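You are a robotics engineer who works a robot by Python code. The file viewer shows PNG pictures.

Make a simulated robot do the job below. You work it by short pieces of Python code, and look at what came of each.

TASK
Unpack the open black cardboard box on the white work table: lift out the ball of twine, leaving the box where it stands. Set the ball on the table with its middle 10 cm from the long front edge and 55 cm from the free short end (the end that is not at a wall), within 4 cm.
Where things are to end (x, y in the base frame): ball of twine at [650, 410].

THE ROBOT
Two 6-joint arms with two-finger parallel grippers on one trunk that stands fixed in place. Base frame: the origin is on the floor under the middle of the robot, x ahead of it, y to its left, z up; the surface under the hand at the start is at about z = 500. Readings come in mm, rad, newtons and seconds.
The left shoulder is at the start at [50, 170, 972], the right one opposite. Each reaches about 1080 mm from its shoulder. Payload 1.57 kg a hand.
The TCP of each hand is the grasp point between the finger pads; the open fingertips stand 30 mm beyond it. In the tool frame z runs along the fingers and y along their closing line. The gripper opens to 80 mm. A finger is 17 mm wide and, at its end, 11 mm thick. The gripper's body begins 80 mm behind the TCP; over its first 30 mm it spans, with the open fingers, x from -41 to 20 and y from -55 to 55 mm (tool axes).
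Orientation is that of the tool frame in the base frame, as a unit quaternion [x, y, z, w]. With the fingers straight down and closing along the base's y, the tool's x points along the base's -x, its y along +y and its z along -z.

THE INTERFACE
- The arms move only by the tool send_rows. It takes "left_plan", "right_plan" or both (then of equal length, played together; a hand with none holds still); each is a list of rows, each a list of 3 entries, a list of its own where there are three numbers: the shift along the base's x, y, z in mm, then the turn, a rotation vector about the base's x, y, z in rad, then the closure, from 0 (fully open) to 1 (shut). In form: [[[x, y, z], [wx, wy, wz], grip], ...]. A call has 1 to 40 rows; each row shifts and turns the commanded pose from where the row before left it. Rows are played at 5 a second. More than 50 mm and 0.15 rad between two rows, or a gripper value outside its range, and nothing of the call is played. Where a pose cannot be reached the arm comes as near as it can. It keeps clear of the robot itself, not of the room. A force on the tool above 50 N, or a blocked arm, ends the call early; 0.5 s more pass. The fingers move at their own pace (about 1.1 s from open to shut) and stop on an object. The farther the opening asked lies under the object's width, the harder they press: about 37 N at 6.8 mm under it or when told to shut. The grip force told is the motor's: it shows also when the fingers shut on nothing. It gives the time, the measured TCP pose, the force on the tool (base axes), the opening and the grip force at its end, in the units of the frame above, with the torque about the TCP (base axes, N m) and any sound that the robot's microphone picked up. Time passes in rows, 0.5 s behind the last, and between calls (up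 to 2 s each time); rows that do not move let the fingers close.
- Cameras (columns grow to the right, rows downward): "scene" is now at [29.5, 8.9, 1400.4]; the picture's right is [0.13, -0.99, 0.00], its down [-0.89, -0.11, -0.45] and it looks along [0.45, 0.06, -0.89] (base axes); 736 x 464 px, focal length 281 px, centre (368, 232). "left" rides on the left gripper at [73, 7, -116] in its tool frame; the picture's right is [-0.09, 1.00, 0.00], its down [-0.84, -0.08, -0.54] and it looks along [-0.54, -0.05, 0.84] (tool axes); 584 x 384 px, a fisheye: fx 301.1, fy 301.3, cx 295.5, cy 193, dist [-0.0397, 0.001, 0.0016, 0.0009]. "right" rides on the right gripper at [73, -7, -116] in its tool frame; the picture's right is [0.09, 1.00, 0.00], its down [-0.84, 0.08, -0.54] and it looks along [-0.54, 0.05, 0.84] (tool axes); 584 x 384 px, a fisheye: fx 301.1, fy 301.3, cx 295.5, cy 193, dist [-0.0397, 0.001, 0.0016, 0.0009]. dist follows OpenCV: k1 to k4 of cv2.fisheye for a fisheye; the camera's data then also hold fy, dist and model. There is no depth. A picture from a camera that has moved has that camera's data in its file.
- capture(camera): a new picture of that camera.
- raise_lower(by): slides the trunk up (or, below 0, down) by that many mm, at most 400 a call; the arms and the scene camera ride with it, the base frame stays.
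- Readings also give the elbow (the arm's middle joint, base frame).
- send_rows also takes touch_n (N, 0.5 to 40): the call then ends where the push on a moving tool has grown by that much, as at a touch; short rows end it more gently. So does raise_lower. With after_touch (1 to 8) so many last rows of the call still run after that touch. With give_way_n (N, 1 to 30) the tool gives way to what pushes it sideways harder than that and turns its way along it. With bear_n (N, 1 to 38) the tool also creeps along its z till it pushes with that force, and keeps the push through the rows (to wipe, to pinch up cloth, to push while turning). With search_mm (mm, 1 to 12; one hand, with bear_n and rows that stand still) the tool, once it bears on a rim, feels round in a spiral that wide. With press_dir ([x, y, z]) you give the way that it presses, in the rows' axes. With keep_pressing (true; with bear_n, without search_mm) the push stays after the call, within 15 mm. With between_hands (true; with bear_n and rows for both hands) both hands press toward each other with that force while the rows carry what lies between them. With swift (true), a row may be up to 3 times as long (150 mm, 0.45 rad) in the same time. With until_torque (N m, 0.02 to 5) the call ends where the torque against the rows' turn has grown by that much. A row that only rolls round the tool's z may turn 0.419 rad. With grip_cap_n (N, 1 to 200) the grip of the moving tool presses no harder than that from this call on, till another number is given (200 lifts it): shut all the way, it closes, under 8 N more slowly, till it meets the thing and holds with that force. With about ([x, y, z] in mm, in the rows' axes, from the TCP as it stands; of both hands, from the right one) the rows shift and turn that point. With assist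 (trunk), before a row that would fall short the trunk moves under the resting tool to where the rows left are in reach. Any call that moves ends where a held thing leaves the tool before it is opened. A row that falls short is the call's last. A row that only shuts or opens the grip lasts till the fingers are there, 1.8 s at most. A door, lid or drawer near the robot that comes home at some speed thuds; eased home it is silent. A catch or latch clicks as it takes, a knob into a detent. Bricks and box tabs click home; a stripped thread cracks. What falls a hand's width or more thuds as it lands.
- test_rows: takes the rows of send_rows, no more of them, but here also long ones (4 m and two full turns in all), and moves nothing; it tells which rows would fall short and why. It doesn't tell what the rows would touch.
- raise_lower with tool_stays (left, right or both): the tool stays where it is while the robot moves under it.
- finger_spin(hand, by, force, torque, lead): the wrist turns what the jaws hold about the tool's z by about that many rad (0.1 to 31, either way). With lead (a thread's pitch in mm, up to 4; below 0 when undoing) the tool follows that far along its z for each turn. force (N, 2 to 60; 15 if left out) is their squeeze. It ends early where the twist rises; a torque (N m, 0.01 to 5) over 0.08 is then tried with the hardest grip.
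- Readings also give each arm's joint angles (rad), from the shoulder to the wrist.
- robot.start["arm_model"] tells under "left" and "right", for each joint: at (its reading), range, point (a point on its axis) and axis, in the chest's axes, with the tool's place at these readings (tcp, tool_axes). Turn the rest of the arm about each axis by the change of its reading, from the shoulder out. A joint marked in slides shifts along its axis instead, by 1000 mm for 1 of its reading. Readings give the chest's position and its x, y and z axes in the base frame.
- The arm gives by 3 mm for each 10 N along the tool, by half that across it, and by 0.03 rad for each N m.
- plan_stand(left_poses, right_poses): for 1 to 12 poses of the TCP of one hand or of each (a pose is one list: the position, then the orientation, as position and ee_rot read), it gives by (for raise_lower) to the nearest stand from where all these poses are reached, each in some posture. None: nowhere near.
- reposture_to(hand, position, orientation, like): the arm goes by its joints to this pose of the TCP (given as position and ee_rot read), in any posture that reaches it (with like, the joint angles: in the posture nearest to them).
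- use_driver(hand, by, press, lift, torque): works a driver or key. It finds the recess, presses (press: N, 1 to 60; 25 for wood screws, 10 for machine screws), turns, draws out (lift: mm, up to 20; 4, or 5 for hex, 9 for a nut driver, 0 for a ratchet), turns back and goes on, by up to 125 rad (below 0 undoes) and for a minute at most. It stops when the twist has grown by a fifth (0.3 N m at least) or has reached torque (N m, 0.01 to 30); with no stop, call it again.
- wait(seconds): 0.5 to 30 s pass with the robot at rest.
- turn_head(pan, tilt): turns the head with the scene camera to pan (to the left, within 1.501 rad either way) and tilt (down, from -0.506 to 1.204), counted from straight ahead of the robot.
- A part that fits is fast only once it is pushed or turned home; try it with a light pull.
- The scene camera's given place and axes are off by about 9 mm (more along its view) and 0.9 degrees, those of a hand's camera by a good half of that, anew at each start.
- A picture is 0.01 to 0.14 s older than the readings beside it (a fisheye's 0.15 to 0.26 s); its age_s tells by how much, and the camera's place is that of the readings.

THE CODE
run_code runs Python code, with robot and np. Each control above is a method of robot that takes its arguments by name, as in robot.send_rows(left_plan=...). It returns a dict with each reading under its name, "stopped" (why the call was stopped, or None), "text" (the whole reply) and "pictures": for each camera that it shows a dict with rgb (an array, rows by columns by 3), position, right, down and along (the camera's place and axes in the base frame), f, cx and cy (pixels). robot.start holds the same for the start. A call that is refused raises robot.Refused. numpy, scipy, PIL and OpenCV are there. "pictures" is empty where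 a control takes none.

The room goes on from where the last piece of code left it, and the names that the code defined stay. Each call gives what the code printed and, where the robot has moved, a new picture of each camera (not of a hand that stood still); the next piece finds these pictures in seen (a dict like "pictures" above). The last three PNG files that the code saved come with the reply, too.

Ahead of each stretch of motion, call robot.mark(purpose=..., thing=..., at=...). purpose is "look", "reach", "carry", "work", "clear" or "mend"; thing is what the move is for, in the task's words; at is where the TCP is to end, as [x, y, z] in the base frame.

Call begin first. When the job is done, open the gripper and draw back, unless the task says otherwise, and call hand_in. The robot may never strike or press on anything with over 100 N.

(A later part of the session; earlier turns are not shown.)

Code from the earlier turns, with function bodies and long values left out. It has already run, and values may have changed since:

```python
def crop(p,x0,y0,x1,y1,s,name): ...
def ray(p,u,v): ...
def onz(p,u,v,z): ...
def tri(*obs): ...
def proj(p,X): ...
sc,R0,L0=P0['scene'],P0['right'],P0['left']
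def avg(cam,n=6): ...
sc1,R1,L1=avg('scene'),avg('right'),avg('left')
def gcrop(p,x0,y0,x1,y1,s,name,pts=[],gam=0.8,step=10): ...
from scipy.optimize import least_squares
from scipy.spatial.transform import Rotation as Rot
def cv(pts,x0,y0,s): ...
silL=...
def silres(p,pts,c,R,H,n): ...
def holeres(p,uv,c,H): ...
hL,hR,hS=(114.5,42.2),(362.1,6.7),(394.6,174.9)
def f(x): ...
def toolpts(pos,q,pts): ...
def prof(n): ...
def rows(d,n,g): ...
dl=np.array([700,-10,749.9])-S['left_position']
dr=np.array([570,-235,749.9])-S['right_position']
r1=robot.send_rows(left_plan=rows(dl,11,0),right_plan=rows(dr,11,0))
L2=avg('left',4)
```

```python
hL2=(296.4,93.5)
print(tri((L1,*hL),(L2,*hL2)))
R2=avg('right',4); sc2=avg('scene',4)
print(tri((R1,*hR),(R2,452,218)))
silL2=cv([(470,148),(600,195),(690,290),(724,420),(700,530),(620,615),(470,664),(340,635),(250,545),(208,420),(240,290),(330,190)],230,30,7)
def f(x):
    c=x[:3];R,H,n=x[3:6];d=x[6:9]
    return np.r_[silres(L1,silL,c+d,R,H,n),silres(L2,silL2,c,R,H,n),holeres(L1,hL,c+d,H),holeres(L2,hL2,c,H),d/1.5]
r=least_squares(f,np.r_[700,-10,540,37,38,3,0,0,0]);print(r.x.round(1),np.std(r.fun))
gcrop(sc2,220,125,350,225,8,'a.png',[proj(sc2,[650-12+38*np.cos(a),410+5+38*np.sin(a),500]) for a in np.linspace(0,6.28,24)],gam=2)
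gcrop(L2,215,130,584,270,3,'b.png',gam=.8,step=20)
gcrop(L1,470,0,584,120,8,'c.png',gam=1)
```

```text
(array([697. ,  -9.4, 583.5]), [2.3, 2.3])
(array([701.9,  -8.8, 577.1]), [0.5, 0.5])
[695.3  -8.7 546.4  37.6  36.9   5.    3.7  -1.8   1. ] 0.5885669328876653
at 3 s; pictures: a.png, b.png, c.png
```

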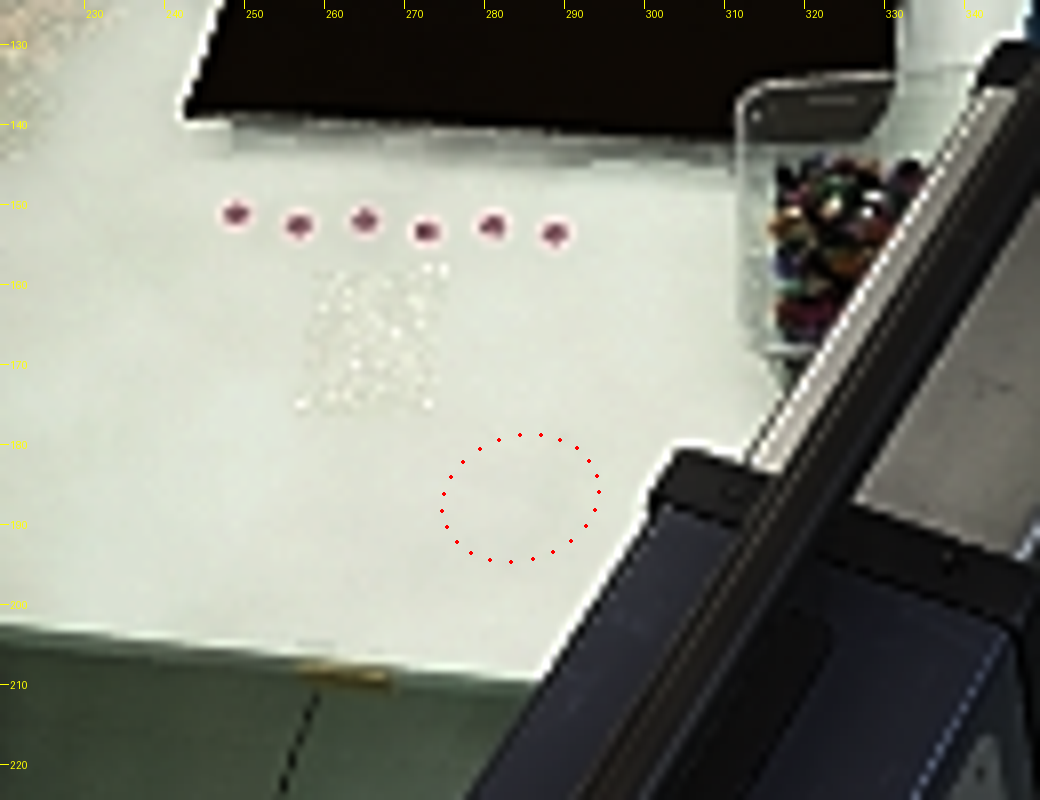

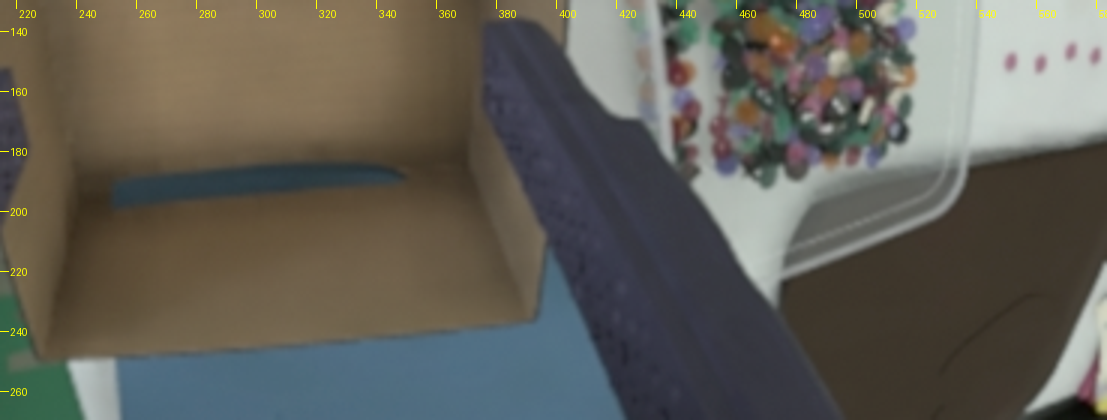

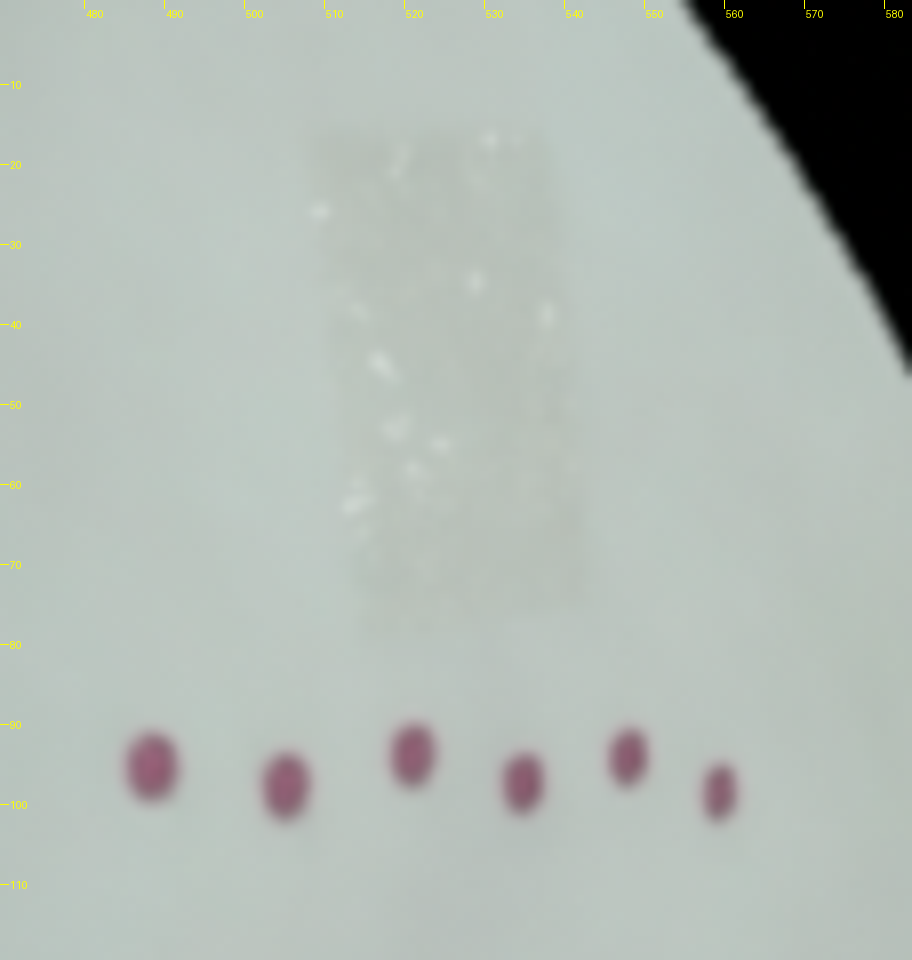

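```python
r2=robot.raise_lower(by=-122)
print(r2['text'])
L3=avg('left',4)
print(L3['position'],proj(L3,[699,-9.4,580]))
gcrop(L3,200,50,400,220,5,'a.png',[proj(L3,[699,-9.4,580])])
```

```text
t: 5.2
left_position: [699.1, -9.8, 628.0]
left_ee_rot: [-0.001, 1.0, 0.0, 0.0]
left_contact_force: [-0.6, -0.4, -0.6]
left_wrist_torque: [-0.02, 0.0, 0.02]
left_opening: 79.8
left_gripper_force: 0.1
left_joint angles: [-0.271, 0.0, 0.122, 0.15, 0.0, -1.573, 0.271]
left_elbow: [603.8, 14.2, 847.1]
right_position: [569.1, -234.2, 628.3]
right_ee_rot: [0.0, 1.0, 0.0, 0.0]
right_contact_force: [-0.1, 0.2, -0.5]
right_wrist_torque: [-0.02, -0.01, -0.02]
right_opening: 79.9
right_gripper_force: 0.2
right_joint angles: [0.124, 0.0, 0.059, 0.063, 0.0, -1.571, -0.124]
right_elbow: [469.7, -220.2, 848.3]
trunk travel left (down, up): [-355.0, 615.0]
chest position: [0.3, 0.4, 848.8]
chest axes: [[1.0, 0.0, -0.0005], [0.0, 1.0, 0.0003], [0.0005, -0.0003, 1.0]]
head pan, tilt: [0.126, 1.101]
[627.   -3.2 744.6] [296.26587362 145.39252437]
at 5 s; pictures: scene, right, left, a.png
```

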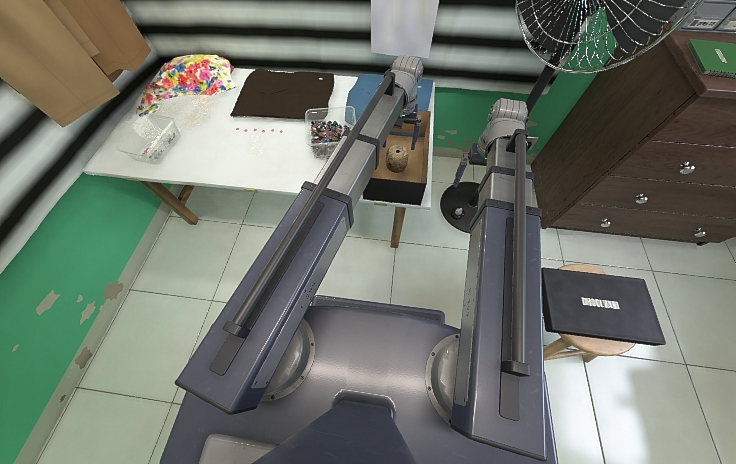

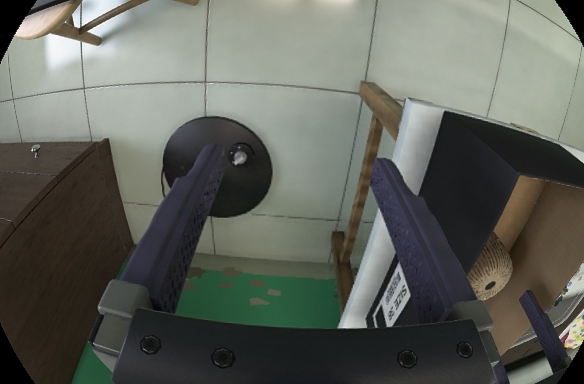

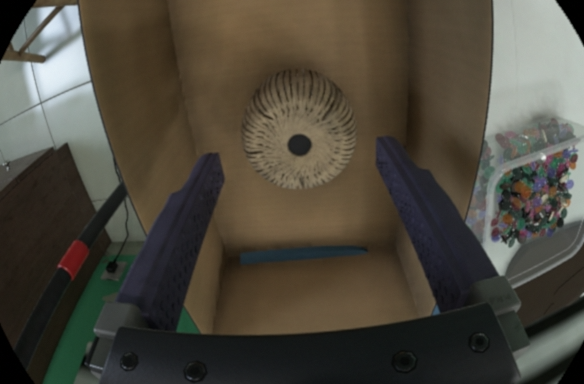

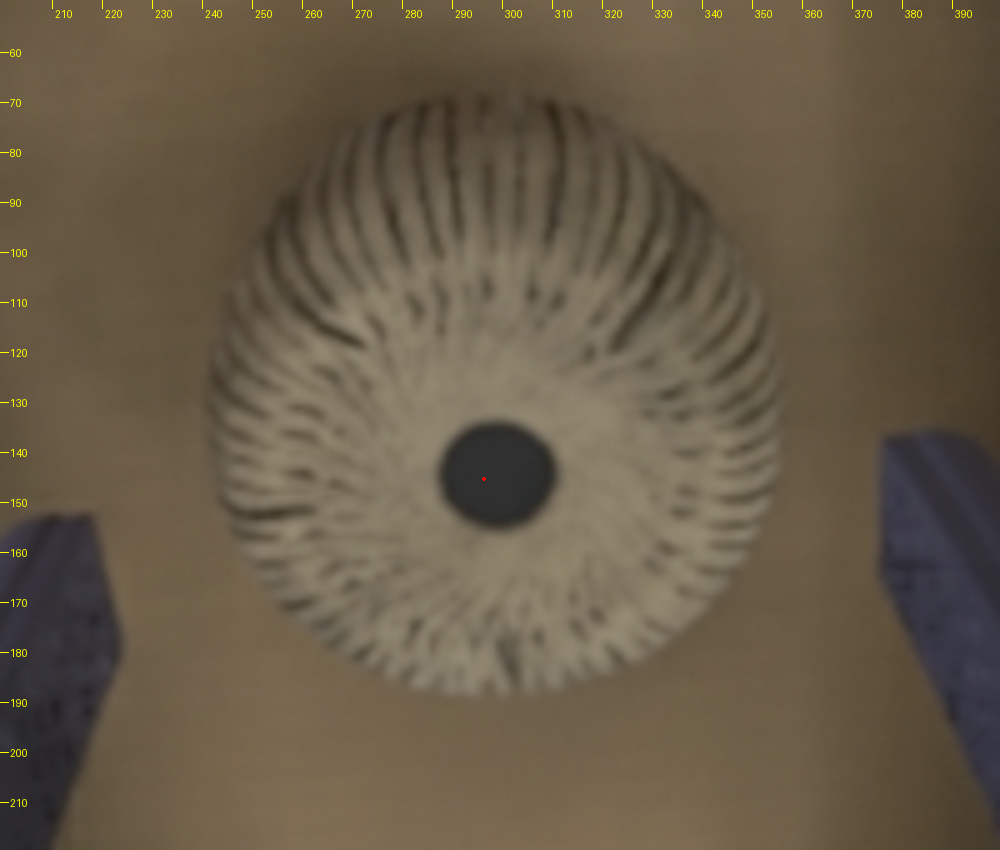

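```python
hL3=(299.1,144.6)
silL3=cv([(490,92),(600,115),(700,190),(765,300),(785,420),(755,545),(670,640),(500,698),(360,665),(260,575),(205,420),(225,300),(290,195),(380,118)],200,50,5)
def adj(p,e):
    q=dict(p);M=np.array([p['right'],p['down'],p['along']]).T
    M2=M@Rot.from_rotvec(e[3:]/1000).as_matrix()
    q['position']=p['position']+M@e[:3];q['right'],q['down'],q['along']=M2.T;return q
feat=[[(L1,120.7,147.5),(L2,252.3,190),(L3,240,253)],
      [(L1,77,195.5),(L2,227,249.5)],
      [(L1,488.5,95.3),(L2,551.3,150.3)],[(L1,505.3,97.8),(L2,561.3,150.7)],[(L1,521,94),(L2,571.5,146.8)],[(L1,534.8,97.3),(L2,579.7,148.2)]]
X0=[tri(*o)[0] for o in feat];print(X0)
tips=[([8.5,-1],(218.8,152)),([-8.5,-1],(224.3,178.5)),([8.5,1],(376,137.5)),([-8.5,1],(375.5,165))]
def f(x):
    c=x[:3];R,H,n=x[3:6];e=x[6:12];w,tz=x[12:14];Xs=x[14:].reshape(-1,3)
    out=[]
    for p,s,h in((L1,silL,hL),(L2,silL2,hL2),(L3,silL3,hL3)):
        q=adj(p,e);out+=silres(q,s,c,R,H,n)+holeres(q,h,c,H)
    for o,X in zip(feat,Xs):
        for p,u,v in o: out+=list((proj(adj(p,e),X)-[u,v])/1.2)
    for (a,b),uv in tips:
        out+=list(proj(adj(L3,e),toolpts(r2['left_position'],r2['left_ee_rot'],[a,b*w,tz]))-uv)
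    return np.r_[out,e[:3]/4,e[3:]/7,(w-40.5)/1.5,(tz-30)/1.5]
r=least_squares(f,np.r_[700,-10,540,37,38,4,np.zeros(6),40,30,np.ravel(X0)]);print(r.x.round(1),np.std(r.fun))
```

```text
[array([838.6, -81.9, 522.5]), array([ 853.2, -103. ,  623.1]), array([811.2, 444.4, 503.6]), array([813. , 480.2, 502.3]), array([804.5, 514.1, 502.3]), array([807.3, 549.2, 502. ])]
[ 699.3   -8.9  544.6   37.6   36.6    4.9   -1.1   -1.1    1.9  -10.3
   -3.    17.8   42.4   29.7  839.6  -84.2  521.3  852.4 -105.5  622.
  819.5  439.2  509.4  821.9  474.3  508.5  813.8  507.2  509.3  816.9
  540.8  509.9] 0.5607927420171473
at 5 s; pictures: none, as the robot has not moved
```

```python
r3=robot.raise_lower(by=-76,touch_n=6)
print(r3['text'])
```

```text
t: 10.4
left_position: [700.1, -9.6, 553.0]
left_ee_rot: [-0.001, 1.0, 0.0, 0.0]
left_contact_force: [-0.3, 0.0, -0.7]
left_wrist_torque: [-0.01, 0.01, 0.0]
left_opening: 79.8
left_gripper_force: 0.1
left_joint angles: [-0.269, 0.0, 0.124, 0.15, 0.0, -1.573, 0.269]
left_elbow: [604.2, 14.8, 773.1]
right_position: [569.0, -233.3, 552.7]
right_ee_rot: [0.0, 1.0, 0.0, 0.0]
right_contact_force: [-0.4, 0.1, 0.4]
right_wrist_torque: [-0.01, -0.01, 0.02]
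right_opening: 79.9
right_gripper_force: 0.0
right_joint angles: [0.124, 0.0, 0.059, 0.063, 0.0, -1.571, -0.122]
right_elbow: [469.1, -222.1, 773.7]
trunk travel left (down, up): [-279.0, 691.0]
chest position: [0.8, 0.3, 772.8]
chest axes: [[1.0, 0.0, -0.0005], [0.0, 1.0, 0.0003], [0.0005, -0.0003, 1.0]]
head pan, tilt: [0.126, 1.101]
at 10 s; pictures: scene, right, left
```

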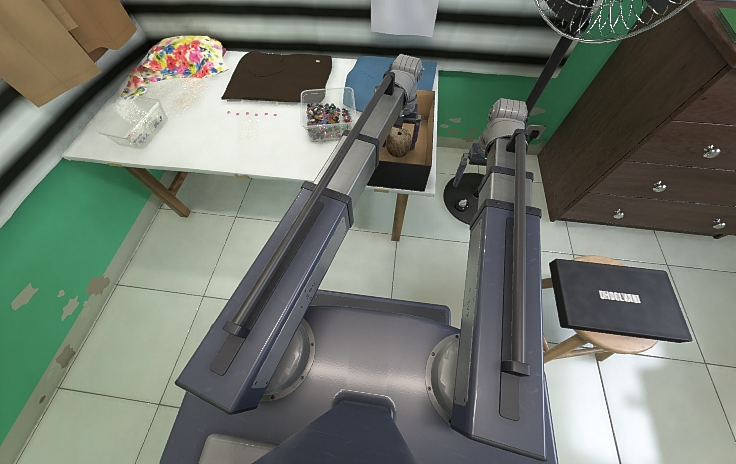

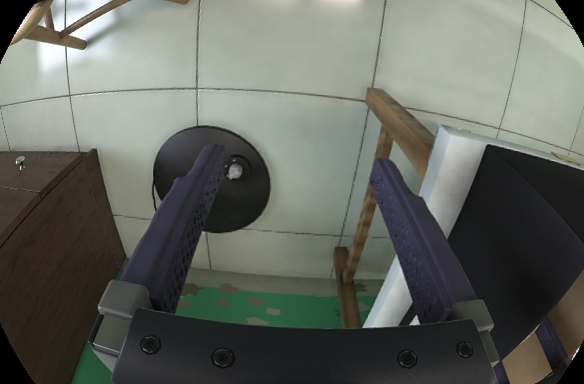

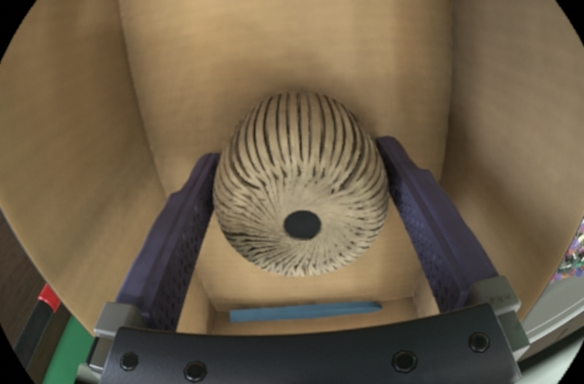

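```python
r4=robot.send_rows(left_plan=[[[0,0,0],[0,0,0],1]],grip_cap_n=22)
print(r4['left_opening'],r4['left_gripper_force'],r4['left_contact_force'],r4['stopped'])
if 60<r4['left_opening']<79 and r4['left_gripper_force']>10:
    robot.mark(purpose="carry",thing="ball of twine",at=[650,410,550])
    r5=robot.raise_lower(by=155)
    print(r5['text'])
```

```text
71.8 20.8 [-0.9, -0.7, 1.1] None
t: 13.8
left_position: [700.0, -10.1, 708.7]
left_ee_rot: [-0.001, 1.0, 0.001, -0.001]
left_contact_force: [0.1, 0.2, -1.0]
left_wrist_torque: [0.02, -0.02, 0.01]
left_opening: 71.7
left_gripper_force: 20.4
left_joint angles: [-0.271, 0.0, 0.124, 0.152, 0.0, -1.574, 0.271]
left_elbow: [603.3, 19.1, 926.4]
right_position: [568.5, -235.1, 706.7]
right_ee_rot: [0.0, 1.0, 0.0, 0.0]
right_contact_force: [-0.2, -0.4, -1.3]
right_wrist_torque: [0.02, 0.02, -0.02]
right_opening: 79.9
right_gripper_force: 0.1
right_joint angles: [0.124, 0.0, 0.059, 0.063, 0.0, -1.571, -0.122]
right_elbow: [466.6, -220.5, 928.0]
trunk travel left (down, up): [-434.0, 536.0]
chest position: [1.2, -0.5, 925.4]
chest axes: [[1.0, 0.0, -0.0006], [0.0, 1.0, 0.0003], [0.0006, -0.0003, 1.0]]
head pan, tilt: [0.126, 1.101]
at 14 s; pictures: scene, right, left
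```

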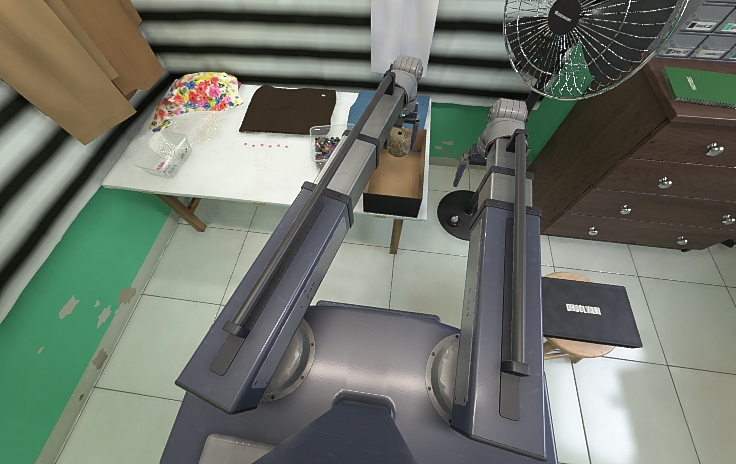

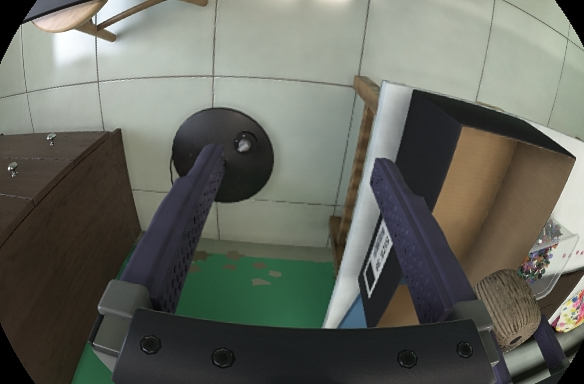

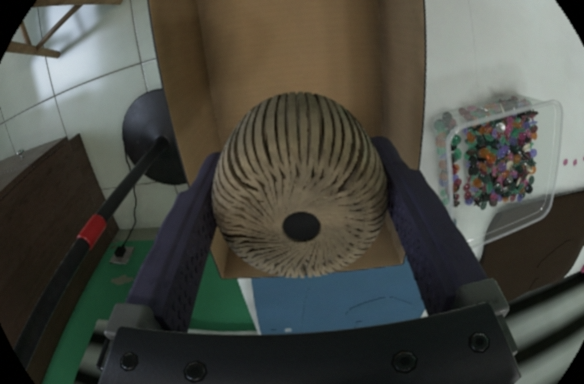

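```python
pl=rows([-50,420,0],16,1)
t=robot.test_rows(left_plan=pl)['text'];print(t)
if t.startswith('every'):
    r6=robot.send_rows(left_plan=pl)
    print(r6['left_position'],r6['left_opening'],r6['left_contact_force'],r6['stopped'])
    if r6['stopped'] is None and np.hypot(r6['left_position'][0]-650,r6['left_position'][1]-410)<8:
        r7=robot.raise_lower(by=563-r6['left_position'][2])
        print(r7['left_position'],r7['left_contact_force'],r7['stopped'])
        if r7['stopped'] is None and r7['left_contact_force'][2]<2:
            r8=robot.raise_lower(by=-24,touch_n=3)
            print(r8['text'])
```

```text
every row is in reach
[650.4, 412.1, 706.5] 71.7 [0.0, 0.4, -1.9] None
[649.2, 411.9, 563.0] [-0.2, -0.1, -0.9] None
t: 21.3
left_position: [650.8, 410.5, 548.6]
left_ee_rot: [-0.001, 1.0, 0.0, -0.001]
left_contact_force: [-0.1, 0.2, -1.4]
left_wrist_torque: [-0.02, 0.04, -0.01]
left_opening: 71.8
left_gripper_force: 20.6
left_joint angles: [0.38, 0.0, 0.112, 0.136, -0.002, -1.573, -0.382]
left_elbow: [555.9, 371.5, 768.2]
right_position: [568.0, -233.8, 548.8]
right_ee_rot: [0.0, 1.0, 0.0, 0.0]
right_contact_force: [-0.3, -1.1, -0.2]
right_wrist_torque: [-0.02, 0.01, -0.01]
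right_opening: 79.9
right_gripper_force: 0.0
right_joint angles: [0.124, 0.0, 0.059, 0.063, 0.0, -1.571, -0.124]
right_elbow: [469.5, -220.5, 769.3]
trunk travel left (down, up): [-274.0, 696.0]
chest position: [-0.1, -0.4, 768.9]
chest axes: [[1.0, 0.0, -0.0005], [0.0, 1.0, -0.0003], [0.0005, 0.0003, 1.0]]
head pan, tilt: [0.126, 1.101]
stopped: the force on the tool changed by as much as was asked; the commanded pose is now the measured one
at 21 s; pictures: scene, right, left
```

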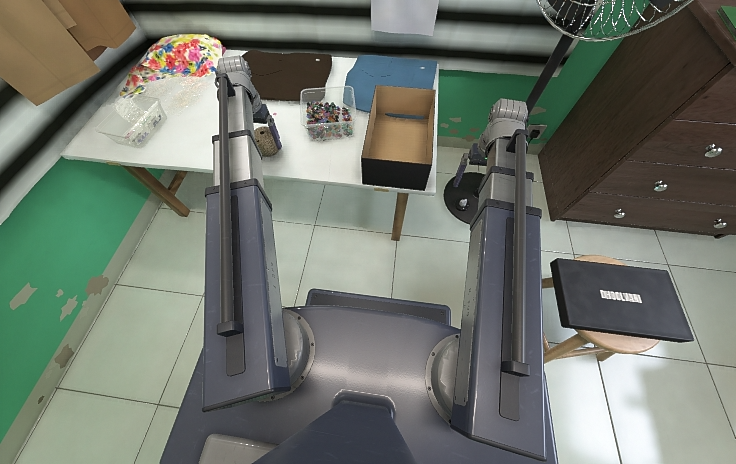

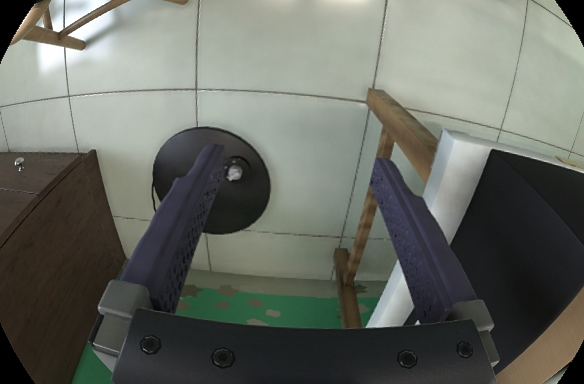

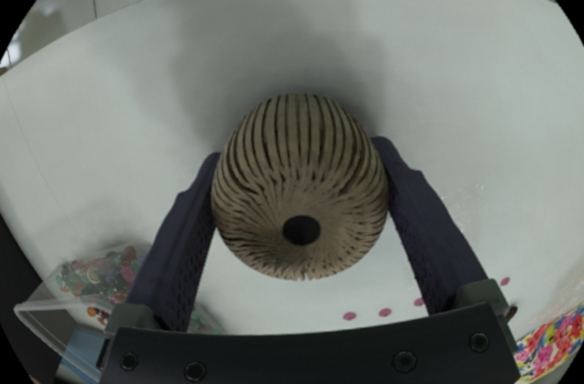

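```python
robot.mark(purpose="clear",thing="ball of twine",at=[650,410,720])
r9=robot.send_rows(left_plan=[[[0,0,0],[0,0,0],0]])
print(r9['left_position'],r9['left_opening'],r9['left_gripper_force'],r9['left_contact_force'])
if r9['left_opening']>78.5:
    r10=robot.raise_lower(by=170)
    print(r10['text'])
```

```text
[651.0, 410.6, 548.8] 80.0 0.1 [-0.3, -0.4, 0.5]
t: 24.4
left_position: [650.9, 411.4, 717.4]
left_ee_rot: [-0.001, 1.0, 0.0, -0.001]
left_contact_force: [-0.1, 0.8, 0.2]
left_wrist_torque: [0.01, 0.03, -0.02]
left_opening: 80.0
left_gripper_force: 0.1
left_joint angles: [0.382, 0.0, 0.112, 0.136, -0.002, -1.574, -0.382]
left_elbow: [556.0, 373.7, 937.6]
right_position: [567.6, -234.8, 716.6]
right_ee_rot: [0.0, 1.0, 0.0, 0.0]
right_contact_force: [-0.2, 0.6, 0.7]
right_wrist_torque: [0.03, -0.02, -0.01]
right_opening: 79.9
right_gripper_force: 0.1
right_joint angles: [0.124, 0.0, 0.059, 0.063, 0.0, -1.571, -0.124]
right_elbow: [469.9, -222.2, 939.9]
trunk travel left (down, up): [-444.0, 526.0]
chest position: [-0.4, 1.0, 937.9]
chest axes: [[1.0, 0.0, -0.0005], [0.0, 1.0, -0.0003], [0.0005, 0.0003, 1.0]]
head pan, tilt: [0.126, 1.101]
at 24 s; pictures: scene, right, left
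```

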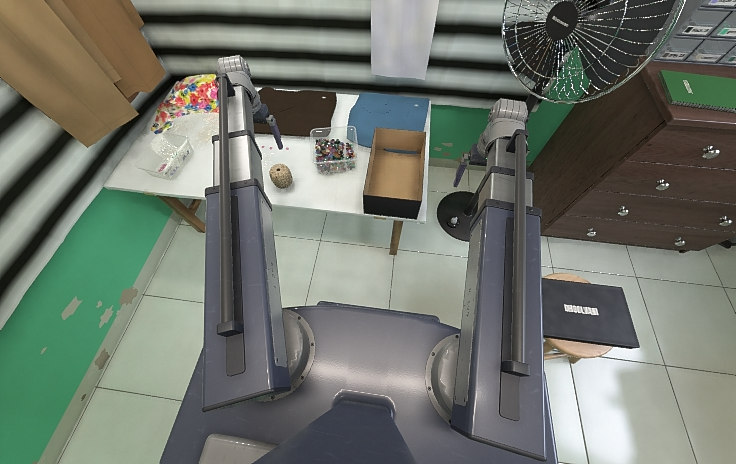

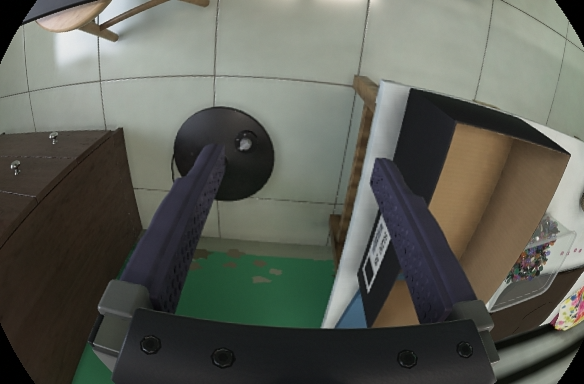

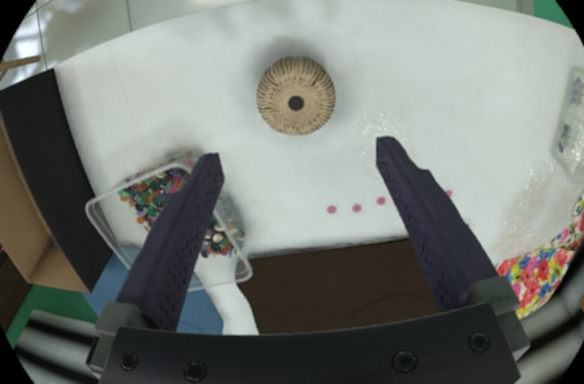

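```python
e=r.x[6:12];Lf=adj(seen['left'],e);sf=seen['scene']
print('ball (hand cam)',onz(Lf,295.7,103,577),'front edge',onz(Lf,200,12,503),onz(Lf,100,44,503))
b=onz(sf,279.5,169.5,577);c=onz(sf,426,222,503);print('scene ball',b,'corner',c,b-c)
print('box now',onz(sf,363,196,615),onz(sf,421.5,202.5,615),'start',onz(sc,363,199.8,615),onz(sc,419.5,206.2,615))
gcrop(sf,255,115,440,235,6,'a.png',[(279.5,169.5),(426,222),(363,196),(421.5,202.5)],gam=1)
```

```text
ball (hand cam) [650.12194601 411.79931048 577.        ] front edge [549.04468093 320.08951353 503.        ] [547.08892421 182.1277802  503.        ]
scene ball [633.8601429  402.93826967 577.        ] corner [ 528.19654693 -133.36688463  503.        ] [105.66359597 536.3051543   74.        ]
box now [533.77672781  89.09413303 615.        ] [532.64814661 -98.41161662 615.        ] start [540.94681589  90.41087695 615.        ] [539.46404358 -97.23097377 615.        ]
at 24 s; pictures: a.png
```

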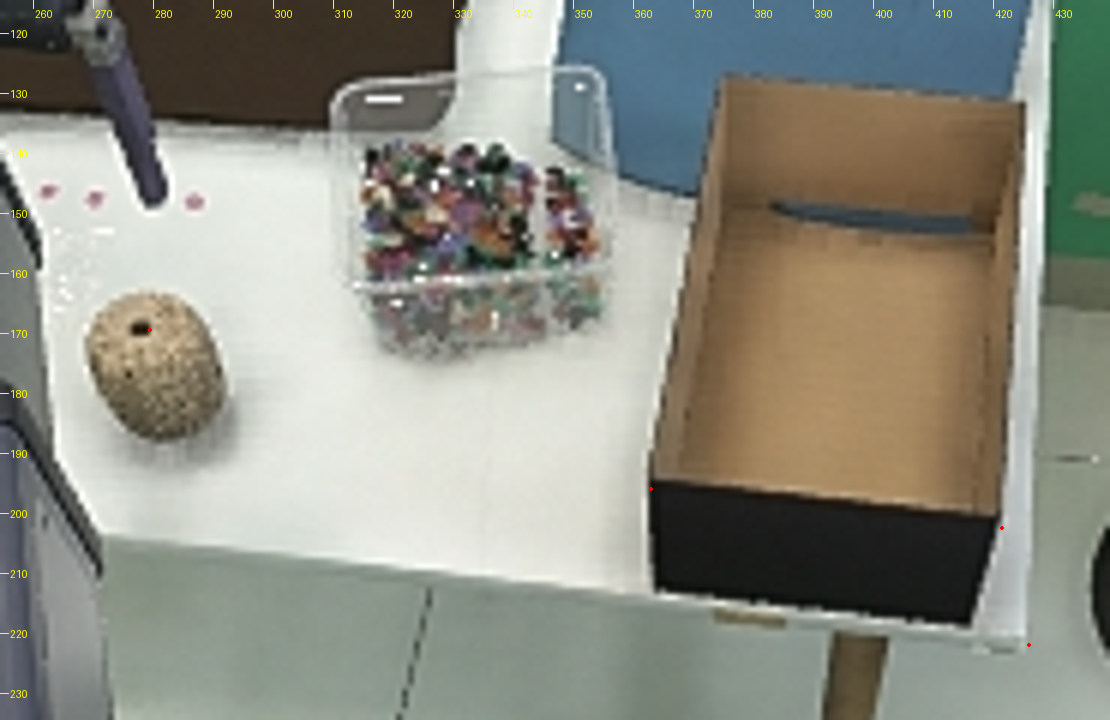

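Request:
hand_in()

```text
Handed in.
```

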